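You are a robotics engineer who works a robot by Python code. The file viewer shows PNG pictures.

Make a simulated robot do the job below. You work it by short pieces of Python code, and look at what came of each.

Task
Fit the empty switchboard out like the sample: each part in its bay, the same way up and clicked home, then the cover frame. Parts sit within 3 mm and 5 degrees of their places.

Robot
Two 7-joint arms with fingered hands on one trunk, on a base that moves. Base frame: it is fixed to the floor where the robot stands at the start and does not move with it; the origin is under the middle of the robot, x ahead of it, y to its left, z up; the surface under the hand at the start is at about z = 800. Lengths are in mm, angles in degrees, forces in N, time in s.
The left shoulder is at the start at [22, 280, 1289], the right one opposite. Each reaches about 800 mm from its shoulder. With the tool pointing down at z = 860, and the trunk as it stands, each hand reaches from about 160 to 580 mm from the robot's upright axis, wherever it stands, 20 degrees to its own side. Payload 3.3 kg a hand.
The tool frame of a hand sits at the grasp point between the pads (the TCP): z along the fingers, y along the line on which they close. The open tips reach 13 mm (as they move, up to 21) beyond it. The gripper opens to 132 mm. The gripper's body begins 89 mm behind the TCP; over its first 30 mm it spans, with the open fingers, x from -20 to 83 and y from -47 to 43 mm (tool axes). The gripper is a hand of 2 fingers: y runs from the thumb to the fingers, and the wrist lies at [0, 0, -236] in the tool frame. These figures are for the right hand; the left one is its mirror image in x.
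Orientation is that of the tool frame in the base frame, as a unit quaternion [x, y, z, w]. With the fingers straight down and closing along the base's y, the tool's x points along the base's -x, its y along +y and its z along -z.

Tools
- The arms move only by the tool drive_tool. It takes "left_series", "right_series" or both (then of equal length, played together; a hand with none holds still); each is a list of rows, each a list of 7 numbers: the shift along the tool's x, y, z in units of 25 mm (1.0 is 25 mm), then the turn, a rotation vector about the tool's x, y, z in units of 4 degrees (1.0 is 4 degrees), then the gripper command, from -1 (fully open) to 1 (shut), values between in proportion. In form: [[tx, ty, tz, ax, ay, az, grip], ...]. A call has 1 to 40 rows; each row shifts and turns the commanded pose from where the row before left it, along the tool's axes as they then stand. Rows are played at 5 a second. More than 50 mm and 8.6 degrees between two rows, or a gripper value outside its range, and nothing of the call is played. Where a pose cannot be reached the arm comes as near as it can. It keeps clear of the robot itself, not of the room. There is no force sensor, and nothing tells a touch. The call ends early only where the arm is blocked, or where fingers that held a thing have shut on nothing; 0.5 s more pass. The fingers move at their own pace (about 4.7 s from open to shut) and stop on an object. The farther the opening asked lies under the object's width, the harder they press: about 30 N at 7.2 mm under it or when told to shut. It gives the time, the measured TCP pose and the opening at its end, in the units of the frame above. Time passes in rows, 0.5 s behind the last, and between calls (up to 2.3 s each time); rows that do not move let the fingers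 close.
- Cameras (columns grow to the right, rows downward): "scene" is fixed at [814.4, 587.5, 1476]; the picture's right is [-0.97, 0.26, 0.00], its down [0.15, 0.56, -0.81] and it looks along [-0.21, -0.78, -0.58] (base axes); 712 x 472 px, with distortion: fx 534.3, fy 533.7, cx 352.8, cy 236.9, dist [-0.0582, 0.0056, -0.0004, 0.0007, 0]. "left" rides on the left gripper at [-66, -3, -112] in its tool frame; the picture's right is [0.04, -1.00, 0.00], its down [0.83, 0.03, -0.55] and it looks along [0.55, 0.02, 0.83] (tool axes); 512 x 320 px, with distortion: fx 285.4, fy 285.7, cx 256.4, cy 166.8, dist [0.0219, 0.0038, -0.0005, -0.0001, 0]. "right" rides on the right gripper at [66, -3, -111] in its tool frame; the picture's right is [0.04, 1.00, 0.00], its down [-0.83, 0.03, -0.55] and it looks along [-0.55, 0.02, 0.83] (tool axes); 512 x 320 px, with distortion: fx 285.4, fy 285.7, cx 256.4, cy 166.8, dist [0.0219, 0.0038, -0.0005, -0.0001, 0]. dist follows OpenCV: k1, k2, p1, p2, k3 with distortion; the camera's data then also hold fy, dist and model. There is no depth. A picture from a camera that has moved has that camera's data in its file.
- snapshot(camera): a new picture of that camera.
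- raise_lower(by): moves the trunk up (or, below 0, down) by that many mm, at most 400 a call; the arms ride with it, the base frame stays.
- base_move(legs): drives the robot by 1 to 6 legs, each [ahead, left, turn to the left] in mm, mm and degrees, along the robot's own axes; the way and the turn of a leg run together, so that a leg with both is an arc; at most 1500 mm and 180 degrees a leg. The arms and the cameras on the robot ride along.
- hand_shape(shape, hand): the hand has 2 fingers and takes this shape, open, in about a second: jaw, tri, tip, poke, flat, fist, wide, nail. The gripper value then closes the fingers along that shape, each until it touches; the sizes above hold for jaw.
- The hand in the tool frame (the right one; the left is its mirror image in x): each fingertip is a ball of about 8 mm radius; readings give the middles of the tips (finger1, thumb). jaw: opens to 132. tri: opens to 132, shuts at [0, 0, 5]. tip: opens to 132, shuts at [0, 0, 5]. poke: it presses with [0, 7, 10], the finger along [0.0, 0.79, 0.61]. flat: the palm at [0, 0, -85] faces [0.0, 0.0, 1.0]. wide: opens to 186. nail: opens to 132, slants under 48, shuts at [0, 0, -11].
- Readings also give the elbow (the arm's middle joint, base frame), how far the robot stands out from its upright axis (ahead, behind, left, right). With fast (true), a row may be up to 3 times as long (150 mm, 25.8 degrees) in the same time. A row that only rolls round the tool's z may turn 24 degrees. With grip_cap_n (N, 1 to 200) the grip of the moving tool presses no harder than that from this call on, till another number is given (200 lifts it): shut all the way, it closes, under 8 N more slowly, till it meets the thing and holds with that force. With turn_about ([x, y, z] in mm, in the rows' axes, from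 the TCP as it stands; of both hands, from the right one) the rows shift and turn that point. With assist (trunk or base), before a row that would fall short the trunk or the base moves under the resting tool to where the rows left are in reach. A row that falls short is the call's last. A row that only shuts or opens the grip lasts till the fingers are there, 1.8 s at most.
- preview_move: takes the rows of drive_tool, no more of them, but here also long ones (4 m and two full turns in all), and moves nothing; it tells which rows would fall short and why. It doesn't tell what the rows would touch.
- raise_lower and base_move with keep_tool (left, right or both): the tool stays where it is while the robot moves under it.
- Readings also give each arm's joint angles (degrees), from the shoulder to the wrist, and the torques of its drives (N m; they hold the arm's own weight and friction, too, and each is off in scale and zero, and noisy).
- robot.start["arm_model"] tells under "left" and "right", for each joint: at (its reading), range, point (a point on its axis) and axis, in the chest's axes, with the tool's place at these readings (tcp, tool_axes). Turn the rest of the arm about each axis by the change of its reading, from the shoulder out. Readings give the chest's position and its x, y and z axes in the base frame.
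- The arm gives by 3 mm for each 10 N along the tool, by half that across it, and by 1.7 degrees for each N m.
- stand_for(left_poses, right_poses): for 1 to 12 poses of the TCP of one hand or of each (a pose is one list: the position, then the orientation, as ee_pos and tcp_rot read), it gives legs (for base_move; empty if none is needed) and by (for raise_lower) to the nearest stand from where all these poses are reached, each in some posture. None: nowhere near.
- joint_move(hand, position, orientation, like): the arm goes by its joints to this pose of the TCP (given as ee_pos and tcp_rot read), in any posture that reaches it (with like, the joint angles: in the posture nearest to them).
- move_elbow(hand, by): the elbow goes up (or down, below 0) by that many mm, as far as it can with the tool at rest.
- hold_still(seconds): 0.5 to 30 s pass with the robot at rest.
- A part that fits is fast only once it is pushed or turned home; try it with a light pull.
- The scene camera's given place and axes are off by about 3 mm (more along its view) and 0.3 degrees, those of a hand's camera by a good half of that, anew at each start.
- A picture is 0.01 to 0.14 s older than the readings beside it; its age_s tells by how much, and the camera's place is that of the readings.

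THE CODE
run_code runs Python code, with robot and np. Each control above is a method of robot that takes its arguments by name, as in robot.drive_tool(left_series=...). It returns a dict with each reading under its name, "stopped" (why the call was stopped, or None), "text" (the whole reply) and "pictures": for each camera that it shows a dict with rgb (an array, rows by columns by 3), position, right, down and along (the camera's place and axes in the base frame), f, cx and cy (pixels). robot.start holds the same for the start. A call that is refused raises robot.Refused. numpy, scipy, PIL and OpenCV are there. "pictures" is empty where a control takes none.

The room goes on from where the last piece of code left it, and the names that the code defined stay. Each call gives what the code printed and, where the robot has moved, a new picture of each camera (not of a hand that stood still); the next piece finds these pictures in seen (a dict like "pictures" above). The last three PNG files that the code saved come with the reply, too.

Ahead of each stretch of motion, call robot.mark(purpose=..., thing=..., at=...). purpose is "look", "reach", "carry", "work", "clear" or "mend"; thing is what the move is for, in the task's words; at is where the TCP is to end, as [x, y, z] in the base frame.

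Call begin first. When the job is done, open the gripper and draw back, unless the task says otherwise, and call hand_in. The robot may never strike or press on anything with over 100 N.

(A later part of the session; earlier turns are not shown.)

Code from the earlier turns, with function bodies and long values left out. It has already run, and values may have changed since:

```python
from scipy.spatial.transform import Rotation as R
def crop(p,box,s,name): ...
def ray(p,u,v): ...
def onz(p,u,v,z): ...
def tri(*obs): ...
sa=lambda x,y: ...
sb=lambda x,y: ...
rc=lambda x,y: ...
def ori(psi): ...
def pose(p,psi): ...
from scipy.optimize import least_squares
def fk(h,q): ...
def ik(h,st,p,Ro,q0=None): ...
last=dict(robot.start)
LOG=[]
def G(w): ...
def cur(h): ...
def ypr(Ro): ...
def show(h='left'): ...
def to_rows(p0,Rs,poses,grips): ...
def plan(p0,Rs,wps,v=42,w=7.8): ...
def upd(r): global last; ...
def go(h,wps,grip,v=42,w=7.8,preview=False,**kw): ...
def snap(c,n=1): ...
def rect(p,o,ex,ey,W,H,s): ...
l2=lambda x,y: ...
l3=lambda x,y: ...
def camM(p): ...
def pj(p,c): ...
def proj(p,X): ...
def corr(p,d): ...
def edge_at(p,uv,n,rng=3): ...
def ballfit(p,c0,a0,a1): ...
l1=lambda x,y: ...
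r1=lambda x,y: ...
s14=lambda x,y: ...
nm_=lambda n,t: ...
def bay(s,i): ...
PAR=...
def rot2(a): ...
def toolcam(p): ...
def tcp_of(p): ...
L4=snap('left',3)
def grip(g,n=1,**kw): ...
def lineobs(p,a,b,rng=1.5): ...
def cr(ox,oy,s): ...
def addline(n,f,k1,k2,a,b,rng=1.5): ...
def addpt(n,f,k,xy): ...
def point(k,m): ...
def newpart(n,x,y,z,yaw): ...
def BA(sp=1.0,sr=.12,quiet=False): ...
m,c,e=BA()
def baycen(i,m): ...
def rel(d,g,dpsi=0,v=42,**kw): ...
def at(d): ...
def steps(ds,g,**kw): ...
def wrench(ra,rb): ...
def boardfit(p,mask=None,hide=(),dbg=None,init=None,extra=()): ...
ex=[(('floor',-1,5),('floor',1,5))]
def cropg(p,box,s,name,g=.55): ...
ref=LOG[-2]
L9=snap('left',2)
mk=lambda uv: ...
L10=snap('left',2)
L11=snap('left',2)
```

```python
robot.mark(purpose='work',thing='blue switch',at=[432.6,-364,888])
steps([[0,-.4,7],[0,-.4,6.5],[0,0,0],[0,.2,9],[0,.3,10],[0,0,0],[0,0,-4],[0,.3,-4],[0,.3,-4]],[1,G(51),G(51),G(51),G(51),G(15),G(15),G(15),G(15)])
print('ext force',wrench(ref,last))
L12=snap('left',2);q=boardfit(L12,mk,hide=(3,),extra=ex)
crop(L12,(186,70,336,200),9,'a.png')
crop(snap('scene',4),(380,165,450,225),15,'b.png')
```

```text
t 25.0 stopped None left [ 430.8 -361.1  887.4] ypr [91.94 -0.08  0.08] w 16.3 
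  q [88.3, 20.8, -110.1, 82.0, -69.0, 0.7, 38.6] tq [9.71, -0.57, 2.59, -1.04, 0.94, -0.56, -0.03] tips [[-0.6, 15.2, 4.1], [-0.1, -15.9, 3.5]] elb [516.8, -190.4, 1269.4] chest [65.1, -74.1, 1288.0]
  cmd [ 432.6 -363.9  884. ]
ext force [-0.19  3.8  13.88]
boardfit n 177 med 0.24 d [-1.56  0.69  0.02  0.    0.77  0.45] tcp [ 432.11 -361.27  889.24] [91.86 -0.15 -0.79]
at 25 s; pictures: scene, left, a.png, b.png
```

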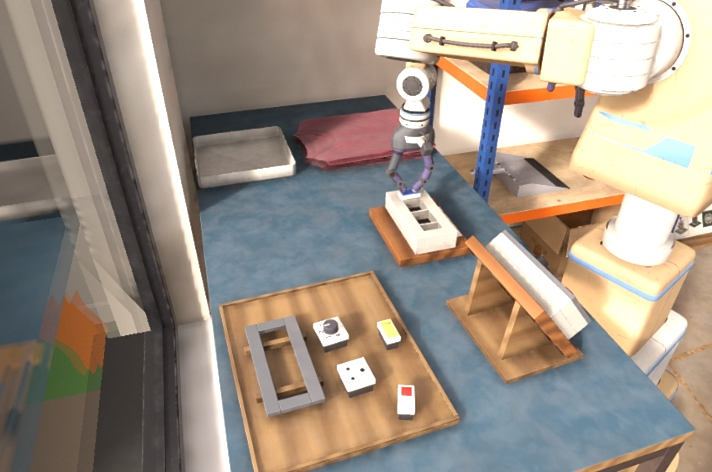

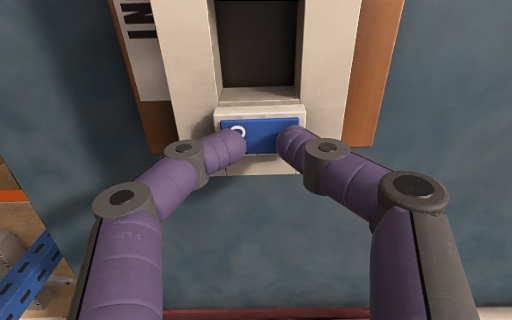

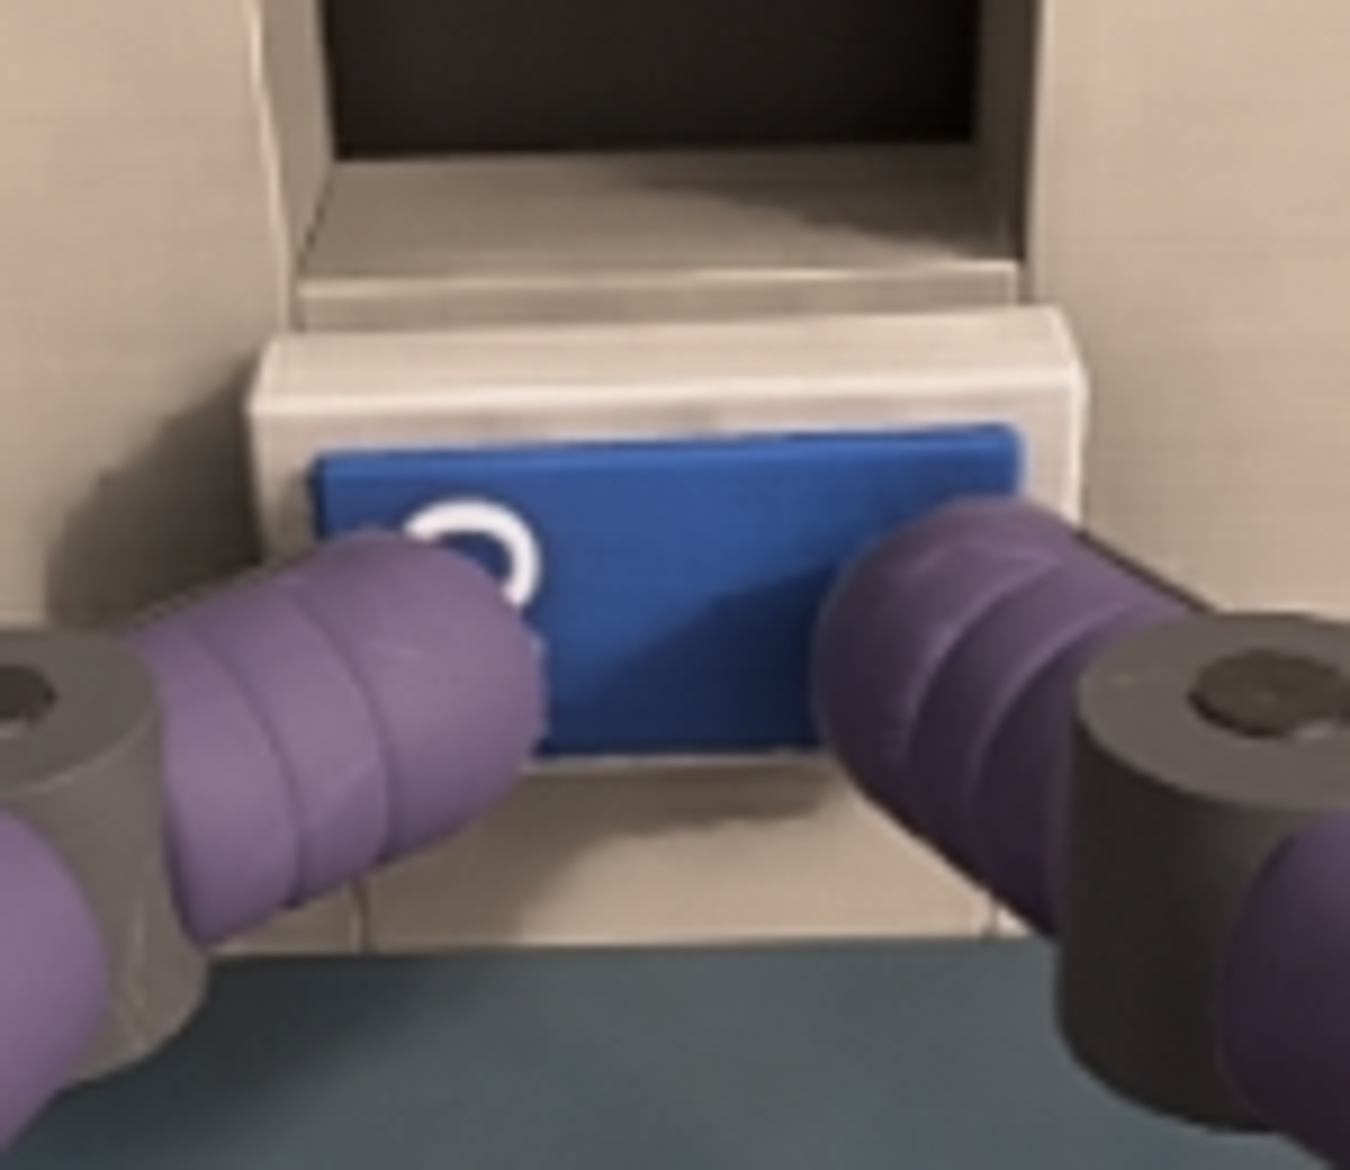

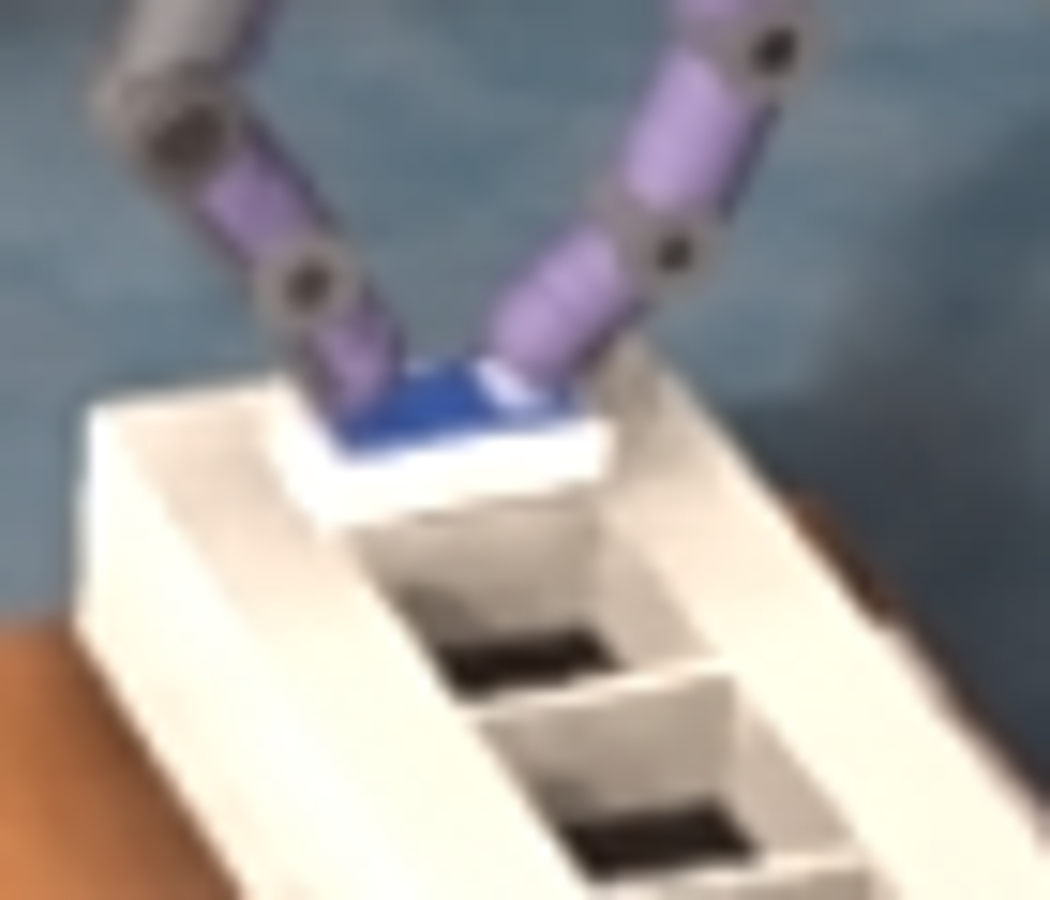

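```python
S12=snap('scene',6)
steps([[0,.7,-4],[0,.7,-4]],G(15))
print('ext force',wrench(ref,last))
L13=snap('left',2);q=boardfit(L13,mk,hide=(3,),extra=ex)
S13=snap('scene',6)
im=np.vstack([p['rgb'][82:130,205:315] for p in (L12,L13)])
crop({'rgb':im},(0,0,110,96),12,'a.png')
im=np.hstack([p['rgb'][180:215,392:428] for p in (S12,S13)])
crop({'rgb':im},(0,0,72,35),20,'b.png')
```

```text
t 26.0 stopped None left [ 430.7 -360.9  887. ] ypr [91.94  0.09 -0.24] w 15.9 
  q [88.1, 20.8, -110.0, 82.0, -68.9, 0.2, 38.7] tq [3.01, -0.47, -0.06, -0.19, 0.89, -0.13, 0.07] tips [[0.2, 14.2, 5.2], [-0.3, -14.8, 3.8]] elb [519.7, -193.7, 1266.7] chest [65.1, -72.9, 1287.4]
  cmd [ 432.6 -362.5  876. ]
ext force [ 1.16  2.73 28.26]
boardfit n 177 med 0.24 d [-1.71  0.65 -0.18 -0.    0.69  0.46] tcp [ 432.04 -361.14  888.83] [91.86  0.07 -1.02]
at 26 s; pictures: scene, a.png, b.png
```

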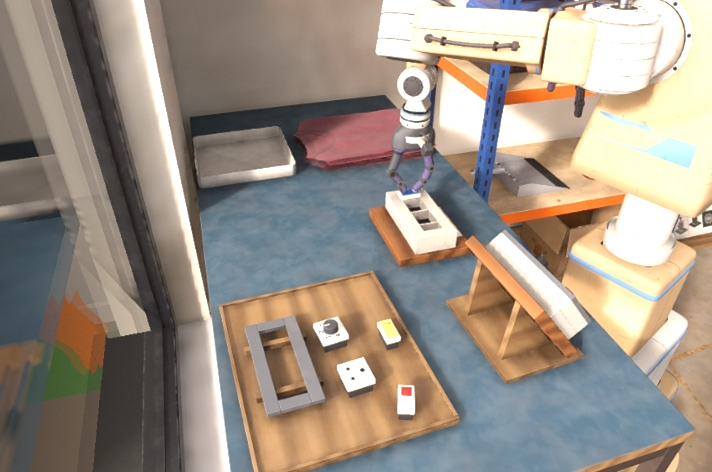

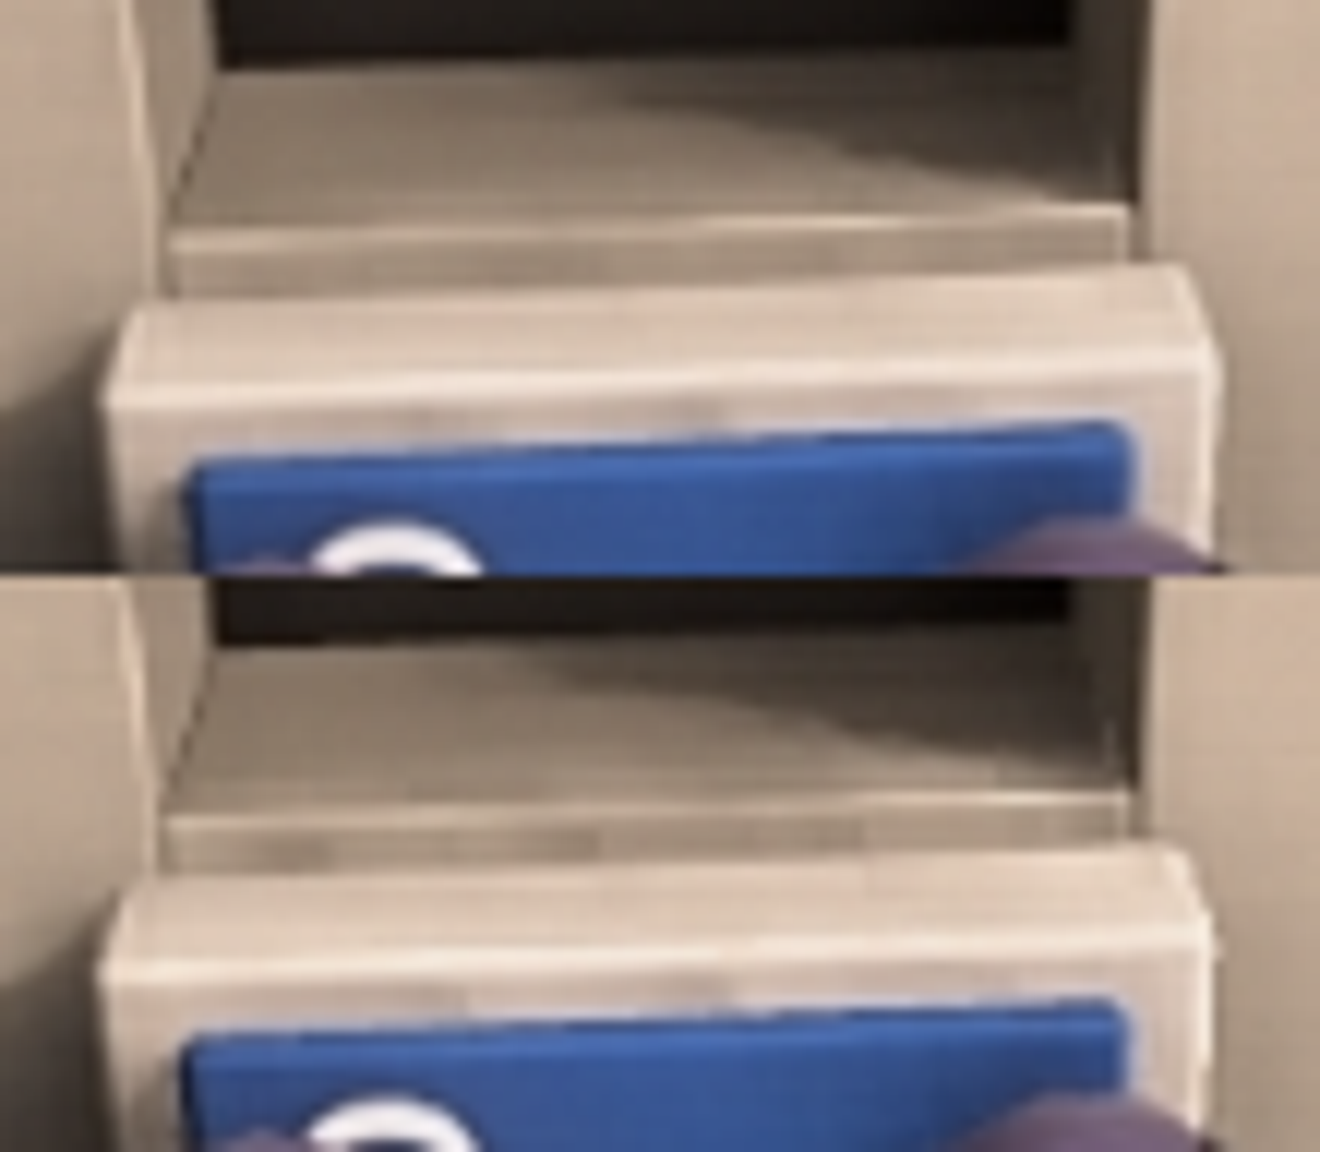

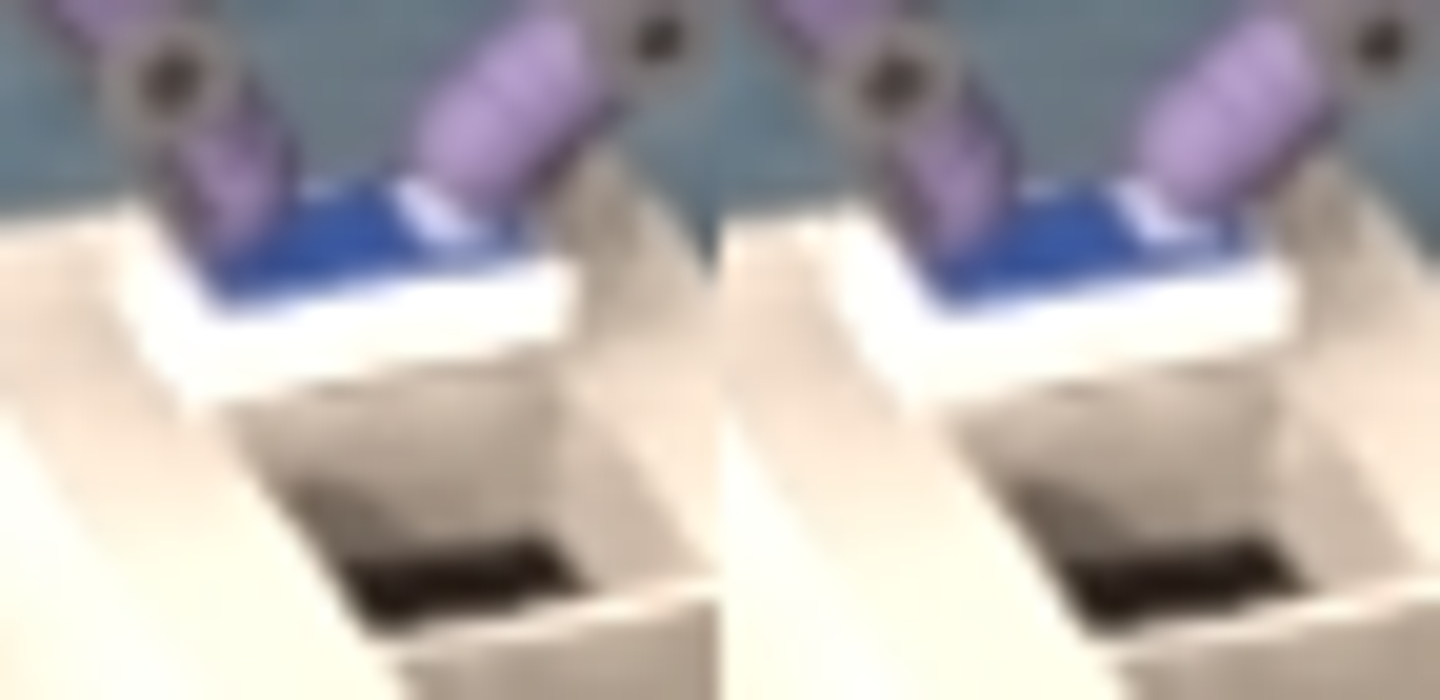

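```python
robot.mark(purpose='work',thing='blue switch',at=[432.5,-364.8,876.5])
steps([[0,-1,8],[0,-1,7.5],[0,0,0],[0,-.3,-8],[0,0,-7.2],[0,0,0]],[G(15),G(15),G(52),G(52),G(52),1],grip_cap_n=14)
ra=last;La=snap('left',2);q=boardfit(La,mk,hide=(3,),extra=ex);print('ext force',wrench(ref,last))
steps([[0,0,2.5],[0,0,2.5]],1)
Lb=snap('left',2);q=boardfit(Lb,mk,hide=(3,),extra=ex);print('ext force',wrench(ref,last))
im=np.vstack([p['rgb'][85:185,185:335] for p in (La,Lb)])
crop({'rgb':im},(0,0,150,200),7,'a.png')
```

```text
t 29.0 stopped None left [ 433.  -362.   877.6] ypr [92.11  0.    0.  ] w 38.8 
  q [86.7, 20.6, -110.3, 80.9, -68.1, -0.3, 37.8] tq [14.05, 0.02, 4.13, -0.76, -0.17, -0.08, -0.01] tips [[-0.3, 29.1, 5.0], [0.4, -27.1, 4.8]] elb [515.4, -193.2, 1257.5] chest [66.8, -77.9, 1287.6]
  cmd [ 432.6 -364.8  876.3]
boardfit n 221 med 0.13 d [-1.65  0.69 -0.01 -0.    0.61  0.23] tcp [ 433.5  -361.88  877.69] [91.91 -0.04 -0.48]
ext force [-0.77 -0.35 -0.33]
t 29.8 stopped None left [ 432.3 -361.9  881.2] ypr [92.11 -0.08 -0.08] w 39.0 
  q [87.1, 20.8, -110.0, 81.4, -68.6, -0.1, 38.1] tq [17.14, -0.5, 5.73, -0.93, 0.41, -0.16, -0.02] tips [[-0.3, 29.1, 5.0], [0.4, -27.1, 4.8]] elb [517.8, -189.4, 1262.4] chest [66.3, -75.4, 1286.4]
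  cmd [ 432.6 -364.8  881.3]
boardfit n 223 med 0.24 d [-1.54  1.93  2.48  0.43  0.3   0.39] tcp [ 433.38 -361.93  879.17] [91.7  -0.6  -0.41]
ext force [-0.08  1.38 -6.03]
at 30 s; pictures: scene, left, a.png
```

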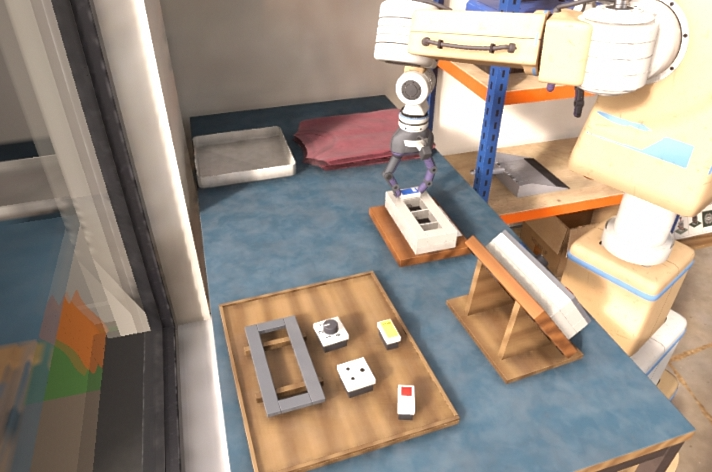

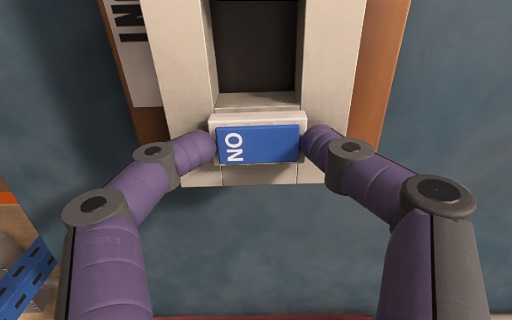

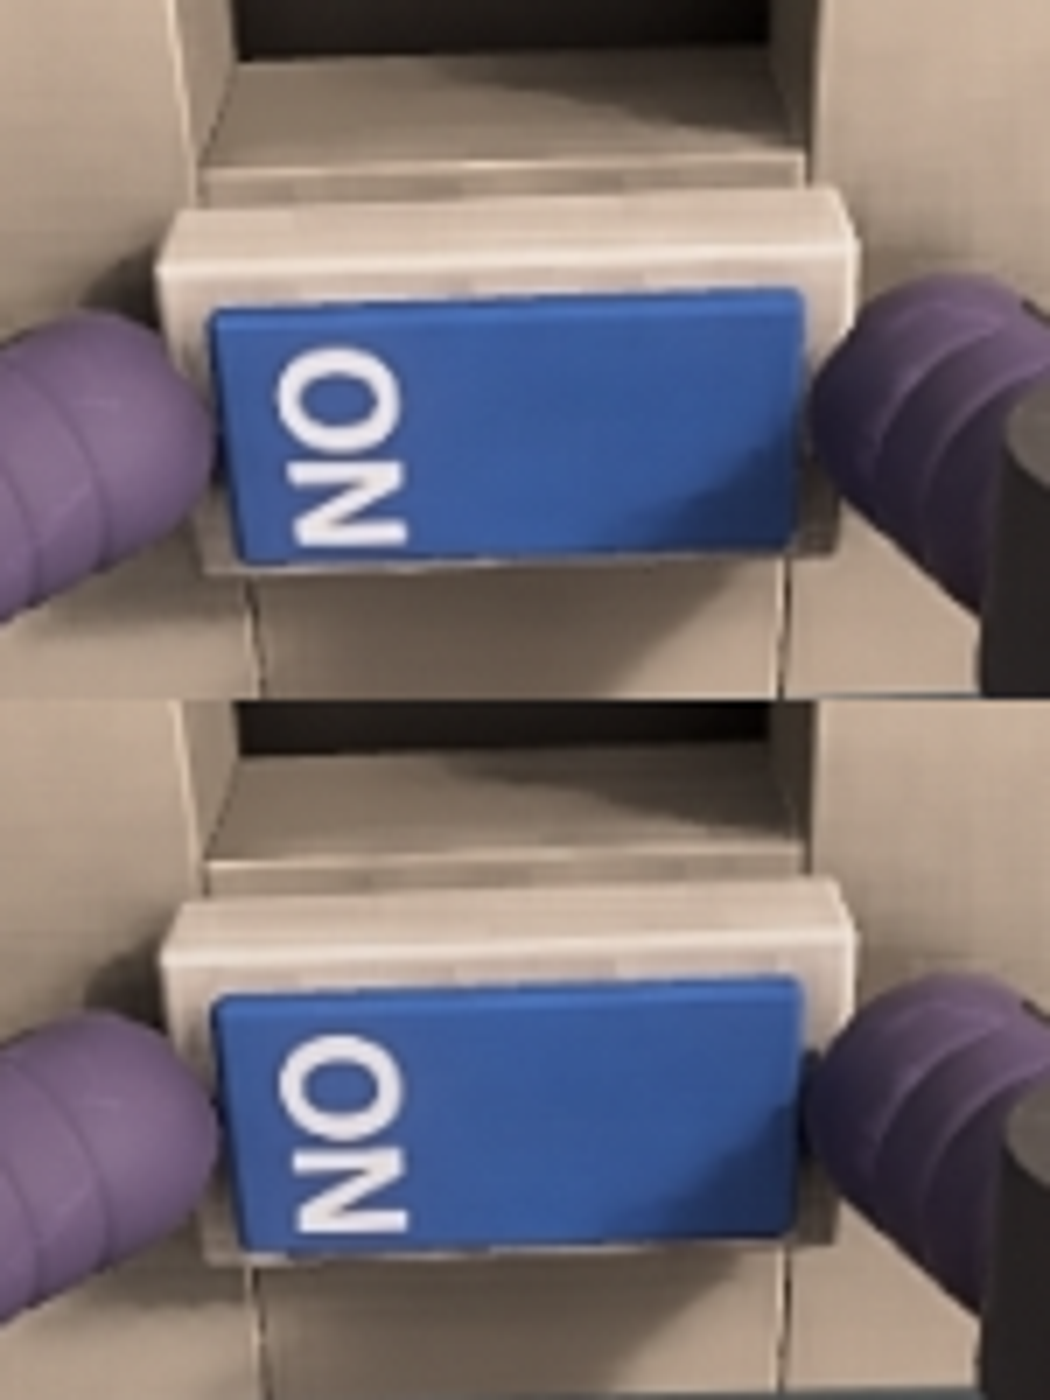

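```python
robot.mark(purpose='clear',thing='blue switch',at=[432.6,-364.8,879])
steps([[0,0,-2],[0,0,0]],[1,G(52)])
robot.mark(purpose='reach',thing='regulator',at=[685,-37,875])
go('left',[([442,-352,915],92),([590,-190,925],95),([678,-45,900],98),([685,-37,875],98.3)],G(60))
K1=snap('left',3);SK1=snap('scene',3);rk1=last
crop(K1,(166,50,346,190),8,'a.png')
print(tcp_of(corr(K1,c['l']))[0])
```

```text
t 30.9 stopped None left [ 432.7 -362.7  880.7] ypr [92.11  0.08  0.08] w 52.3 
  q [87.9, 20.4, -111.6, 81.5, -67.3, 0.7, 38.7] tq [13.69, -0.52, 4.05, -0.81, 0.03, 0.04, -0.03] tips [[0.6, 34.2, 4.7], [0.1, -35.3, 4.9]] elb [514.9, -193.9, 1267.1] chest [65.8, -75.4, 1286.9]
  cmd [ 432.6 -364.8  879.3]
t 34.6 stopped None left [684.4 -38.  875.7] ypr [98.19  0.    0.  ] w 59.2 
  q [91.4, 89.1, -117.8, 95.5, -63.2, -2.7, -11.0] tq [3.92, -0.61, 4.26, -0.37, -0.05, -0.03, 0.08] tips [[0.2, 38.3, 5.1], [-0.3, -38.6, 5.2]] elb [603.1, 125.5, 1275.9] chest [66.8, -73.7, 1286.3]
[685.83 -35.37 875.8 ]
at 35 s; pictures: scene, left, a.png
```

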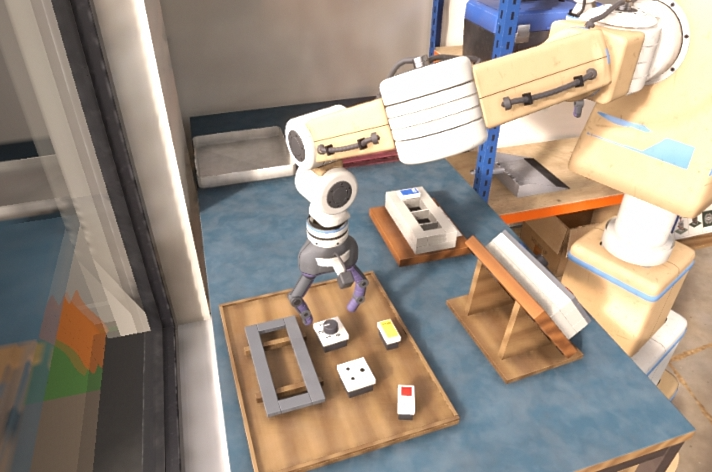

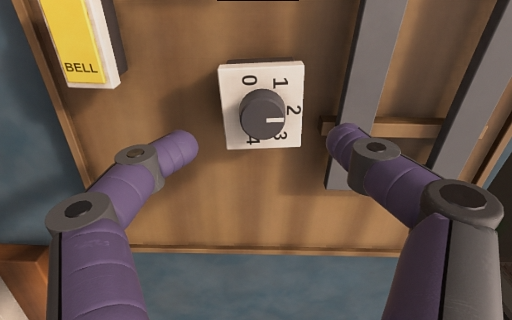

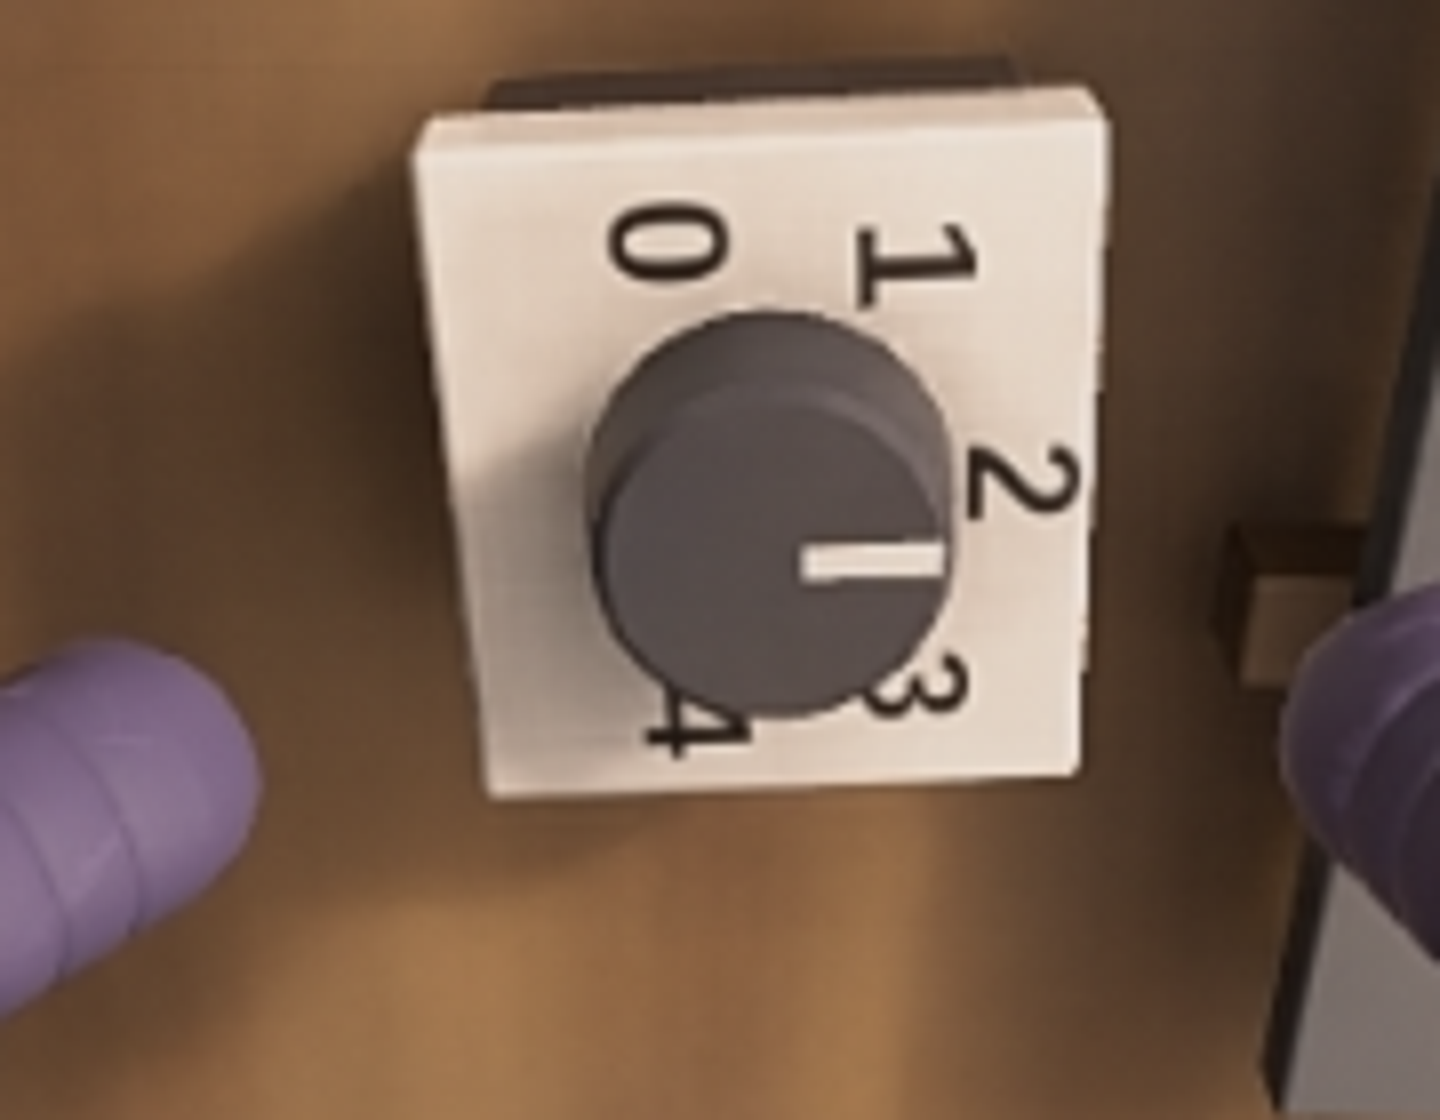

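```python
def partfit(p,f,cs,hw,hl=None,th=10):
    # cs: near-left,near-right,far-right,far-left top corners, then near-left, near-right lower corners (crop px)
    hl=hl or PAR['cl'];cs=[np.array(f(*x)) for x in cs];p0,Ro=tcp_of(p);psi=ypr(Ro)[0]
    loc=np.array([[hw,hl,0],[hw,-hl,0],[-hw,-hl,0],[-hw,hl,0],[hw,hl,-th],[hw,-hl,-th]])
    LL=[(i,j,lineobs(p,cs[i]+.1*(cs[j]-cs[i]),cs[i]+.9*(cs[j]-cs[i]))) for i,j in [(1,2),(2,3),(3,0),(4,5)]]
    def fn(x):
        X=R.from_euler('z',psi+x[3],degrees=True).apply(loc)+p0+x[:3];r=[(proj(p,X)-cs).ravel()/1.5]
        for i,j,ee in LL:
            N=camM(p)@np.cross(X[i]-p['position'],X[j]-p['position']);r.append(np.array(ee)@N/np.linalg.norm(N[:2])*285/.25)
        return np.concatenate(r)
    s=least_squares(fn,[0,0,-10,0]);print('part top rel. TCP',s.x[:3],'dpsi',round(s.x[3],2),'res',s.fun[12:]*.25);return s.x
partfit(L4,cr(166,90,8),[(339,347),(1176,316),(1146,674),(391,702),(366,267),(1146,238)],11.72)
x=partfit(K1,cr(166,50,8),[(411,153),(1111,120),(1079,775),(487,800),(431,117),(1091,85)],23.94)
```

```text
part top rel. TCP [-1.95 -0.61 -0.05] dpsi -0.01 res [-0.09  0.15  0.1  -0.14 -0.02  0.04 -0.04  0.03]
part top rel. TCP [  0.73   2.42 -40.15] dpsi 0.29 res [-0.17 -0.03  0.09  0.17  0.1  -0.3   0.02  0.18]
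at 35 s; pictures: none, as the robot has not moved
```

```python
robot.mark(purpose='reach',thing='regulator',at=at([.7,2.5,-36.3]))
rel([.7,2.5,-36.3],G(53),.3,v=20)
K2=snap('left',3)
crop(K2,(166,70,346,210),8,'a.png')
```

```text
t 35.5 stopped None left [684.4 -32.  839.9] ypr [98.67 -0.16 -0.01] w 50.1 
  q [84.9, 85.5, -121.4, 91.7, -53.0, -1.6, -10.5] tq [4.66, 1.75, 3.78, -0.25, 0.05, -0.07, 0.0] tips [[0.5, 32.5, 4.5], [0.4, -34.5, 4.5]] elb [607.1, 108.4, 1269.0] chest [66.8, -73.7, 1286.3]
at 35 s; pictures: scene, left, a.png
```

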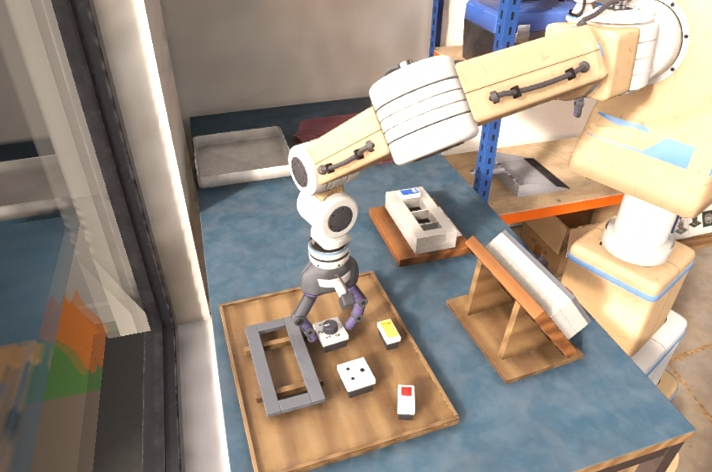

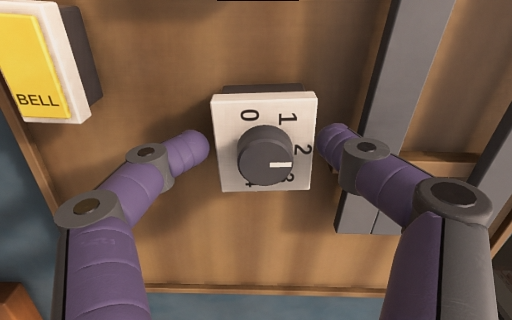

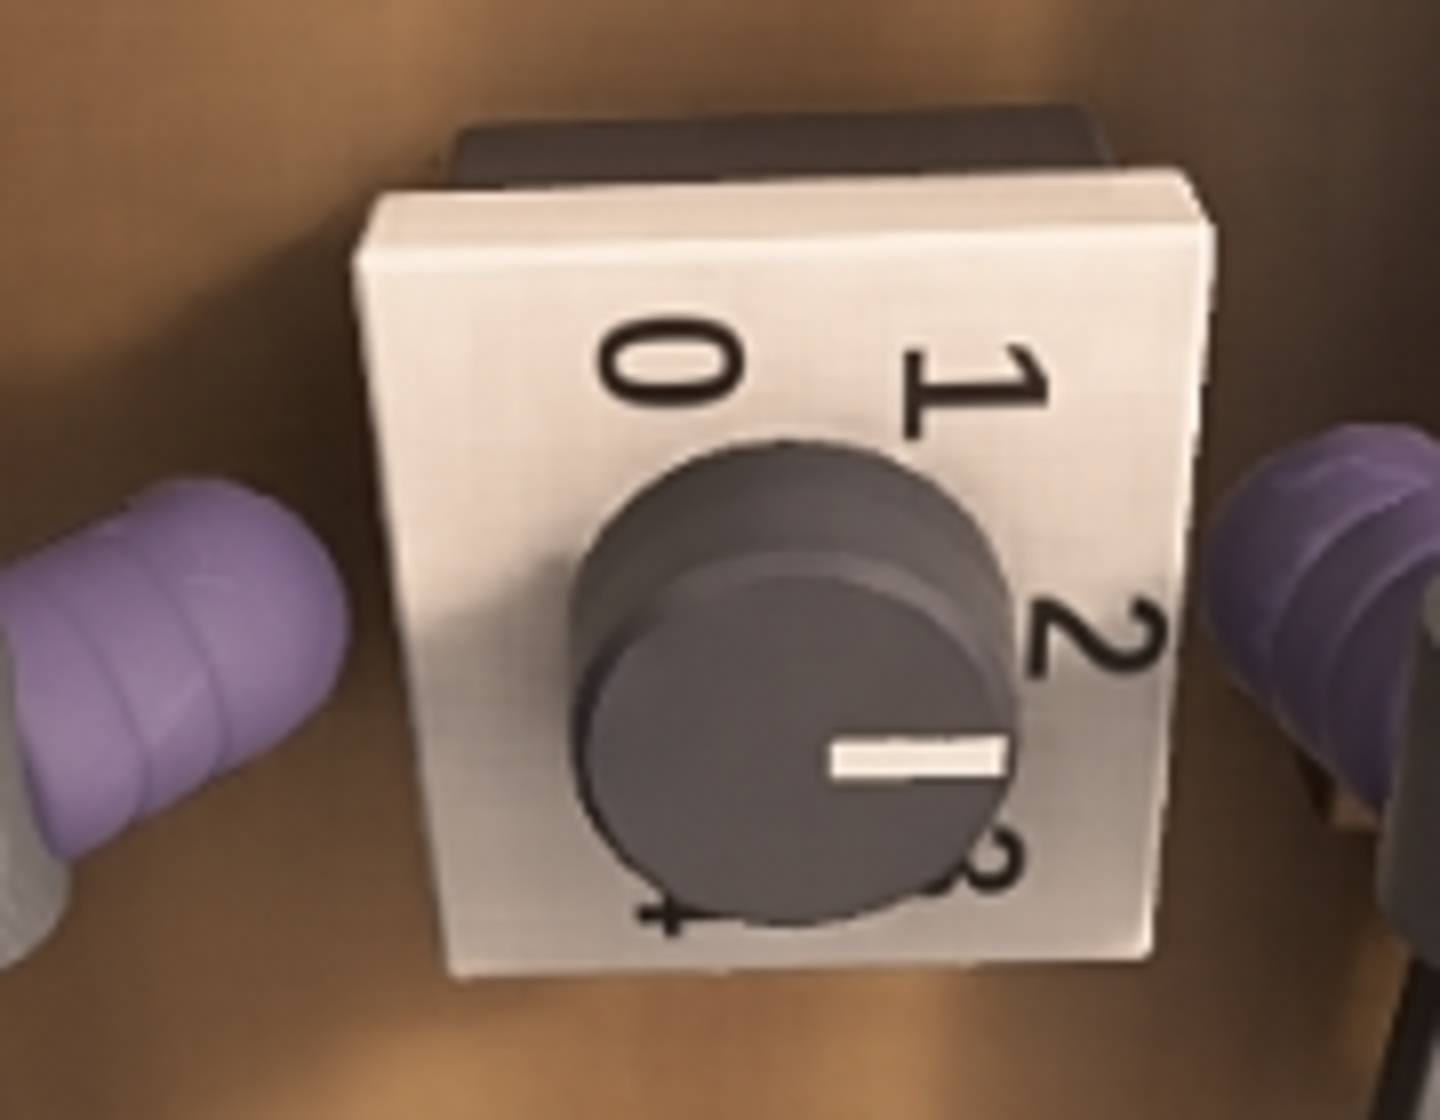

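```python
x=partfit(K2,cr(166,70,8),[(353,259),(1216,224),(1152,958),(447,980),(382,195),(1184,166)],23.94)
assert -5<x[2]<-2.5 and abs(x[1])<2
grip(1,grip_cap_n=20)
K3=snap('left',2)
crop(K3,(166,70,346,210),8,'a.png')
```

```text
part top rel. TCP [ 1.66 -1.61 -3.83] dpsi -0.3 res [-0.28  0.04  0.18  0.19  0.11 -0.36  0.06  0.21]
t 36.6 stopped None left [684.8 -32.1 839.9] ypr [98.67 -0.15 -0.17] w 39.9 
  q [84.9, 85.6, -121.4, 91.6, -52.9, -1.6, -10.6] tq [4.81, 0.93, 3.92, -0.42, -0.06, -0.04, 0.02] tips [[0.5, 29.4, 4.4], [-0.9, -26.9, 4.1]] elb [607.1, 108.4, 1269.0] chest [66.9, -73.7, 1286.3]
at 37 s; pictures: scene, left, a.png
```

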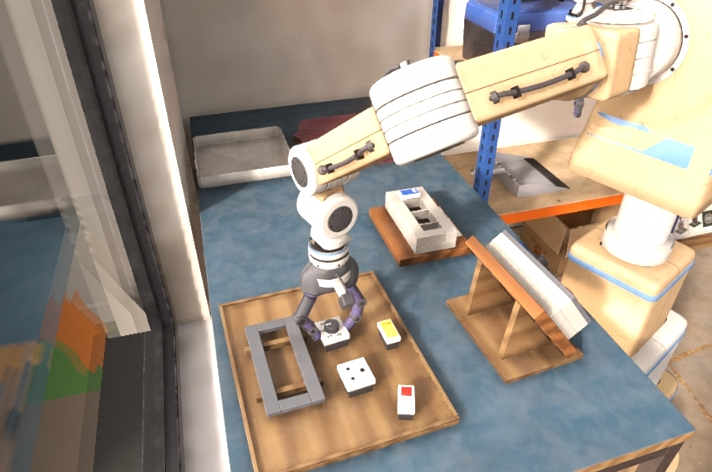

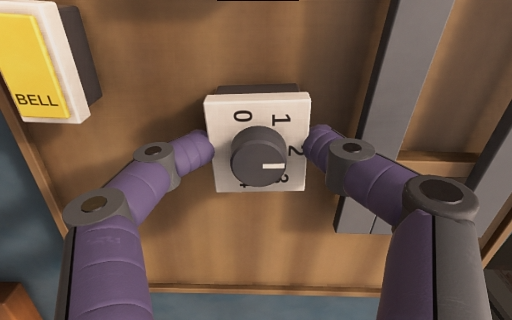

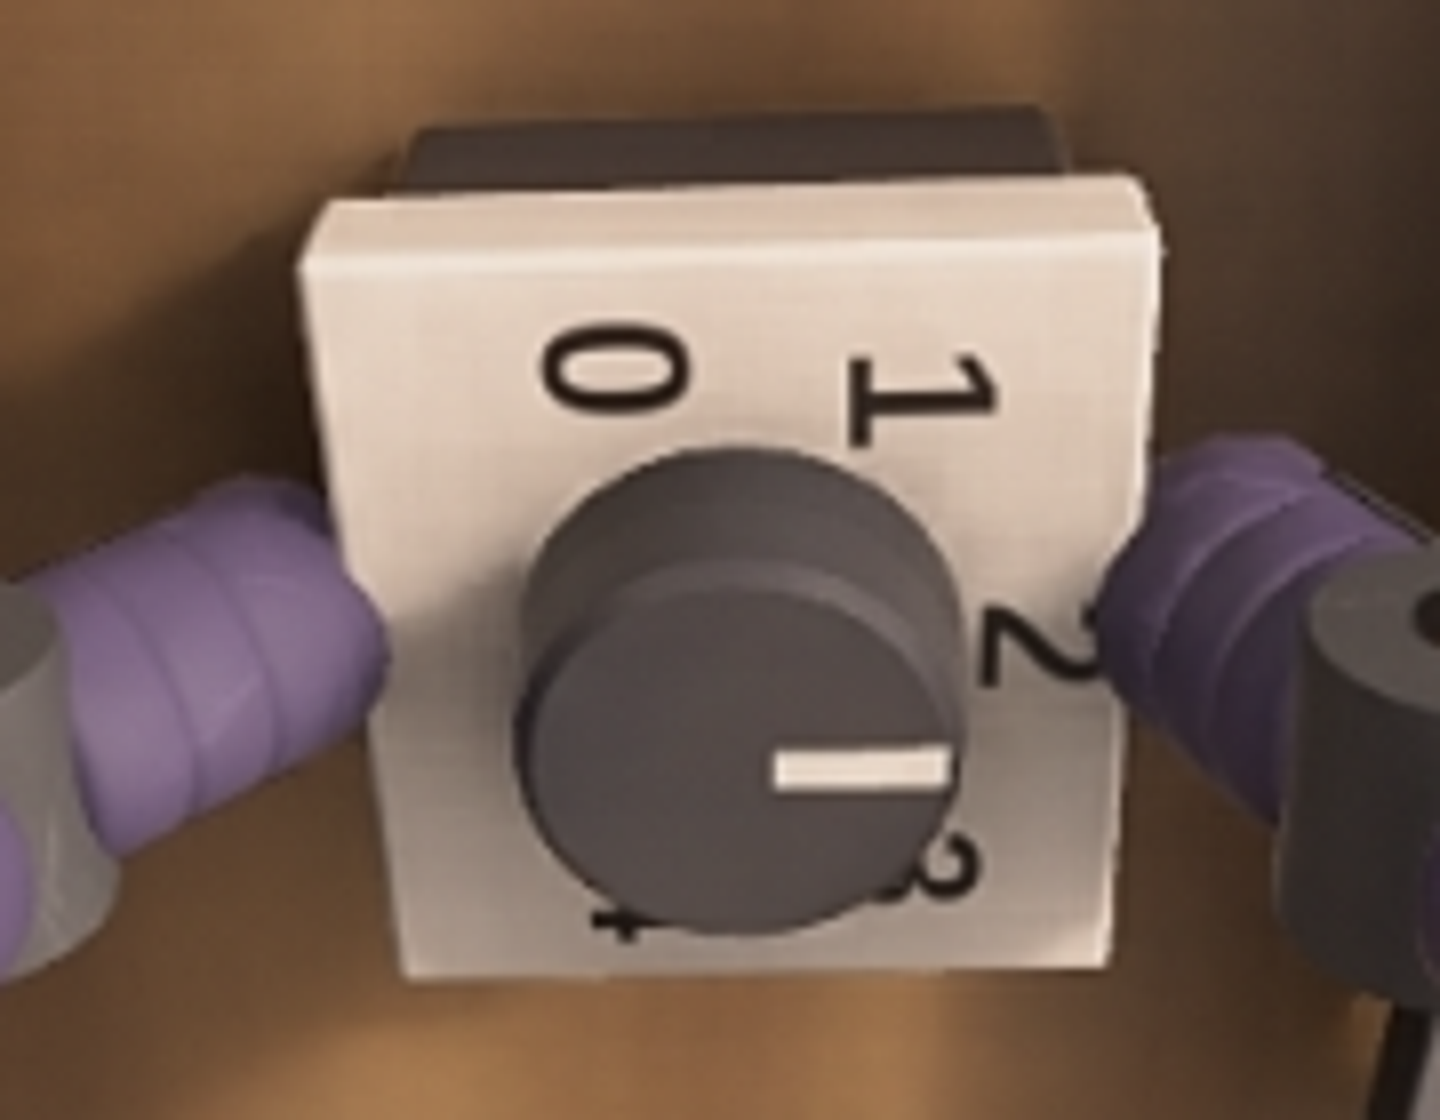

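```python
robot.mark(purpose='carry',thing='regulator',at=[432.9,-324.6,900])
go('left',[([684,-37,882],98),([600,-170,925],95),([442,-314,922],92),([432.9,-324.6,900],91.8)],1)
ref=last
K4=snap('left',3);SK4=snap('scene',4)
crop(K4,(166,60,346,210),8,'a.png')
crop(SK4,(380,165,450,235),15,'b.png')
```

```text
time: 37.8
left_ee_pos: [662.5, -71.9, 905.5]
left_tcp_rot: [0.75, -0.661, 0.002, -0.002]
left_grip_width: 11.7
left_shape: jaw
left_fingertips: [[0.8, 9.9, 3.7], [-0.1, -14.0, 3.9]]
left_joint angles: [92.9, 86.8, -111.4, 102.3, -71.3, -4.2, -2.9]
left_joint torques: [4.57, -0.54, 4.39, -0.44, 0.02, 0.08, 0.02]
left_elbow: [605.6, 114.1, 1277.7]
right_ee_pos: [70.1, -387.3, 1046.2]
right_tcp_rot: [0.089, 0.996, -0.001, -0.003]
right_grip_width: 132.0
right_shape: jaw
right_fingertips: [[-0.1, 73.8, 4.7], [-0.9, -73.7, 4.6]]
right_joint angles: [121.6, 12.9, -110.5, 124.3, -62.5, 18.0, 55.4]
right_joint torques: [11.97, 1.87, 6.29, -1.98, -0.03, -0.13, 0.07]
right_elbow: [-110.3, -455.3, 1433.3]
left joints allow a turn about the tool's z of: [170.0, -170.0]
trunk travel left (down, up): [-569.0, 192.0]
robot x, y, heading: [63.7, -69.1, -65.0]
stands out: [364.0, 294.0, 628.0, 386.0]
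chest position: [68.6, -75.2, 1287.0]
chest axes: [[0.4231, -0.906, -0.0114], [0.906, 0.4232, -0.0015], [0.0062, -0.0097, 0.9999]]
stopped in row 4 (left hand): the held thing left the tool; the commanded pose is now the measured one
t 37.8 stopped stopped in row 4 (left hand): the held thing left the tool; the commanded pose is now the measured one left [662.5 -71.9 905.5] ypr [97.22  0.02 -0.32] w 11.7 
  q [92.9, 86.8, -111.4, 102.3, -71.3, -4.2, -2.9] tq [4.57, -0.54, 4.39, -0.44, 0.02, 0.08, 0.02] tips [[0.8, 9.9, 3.7], [-0.1, -14.0, 3.9]] elb [605.6, 114.1, 1277.7] chest [68.6, -75.2, 1287.0]
at 38 s; pictures: scene, left, a.png, b.png
```

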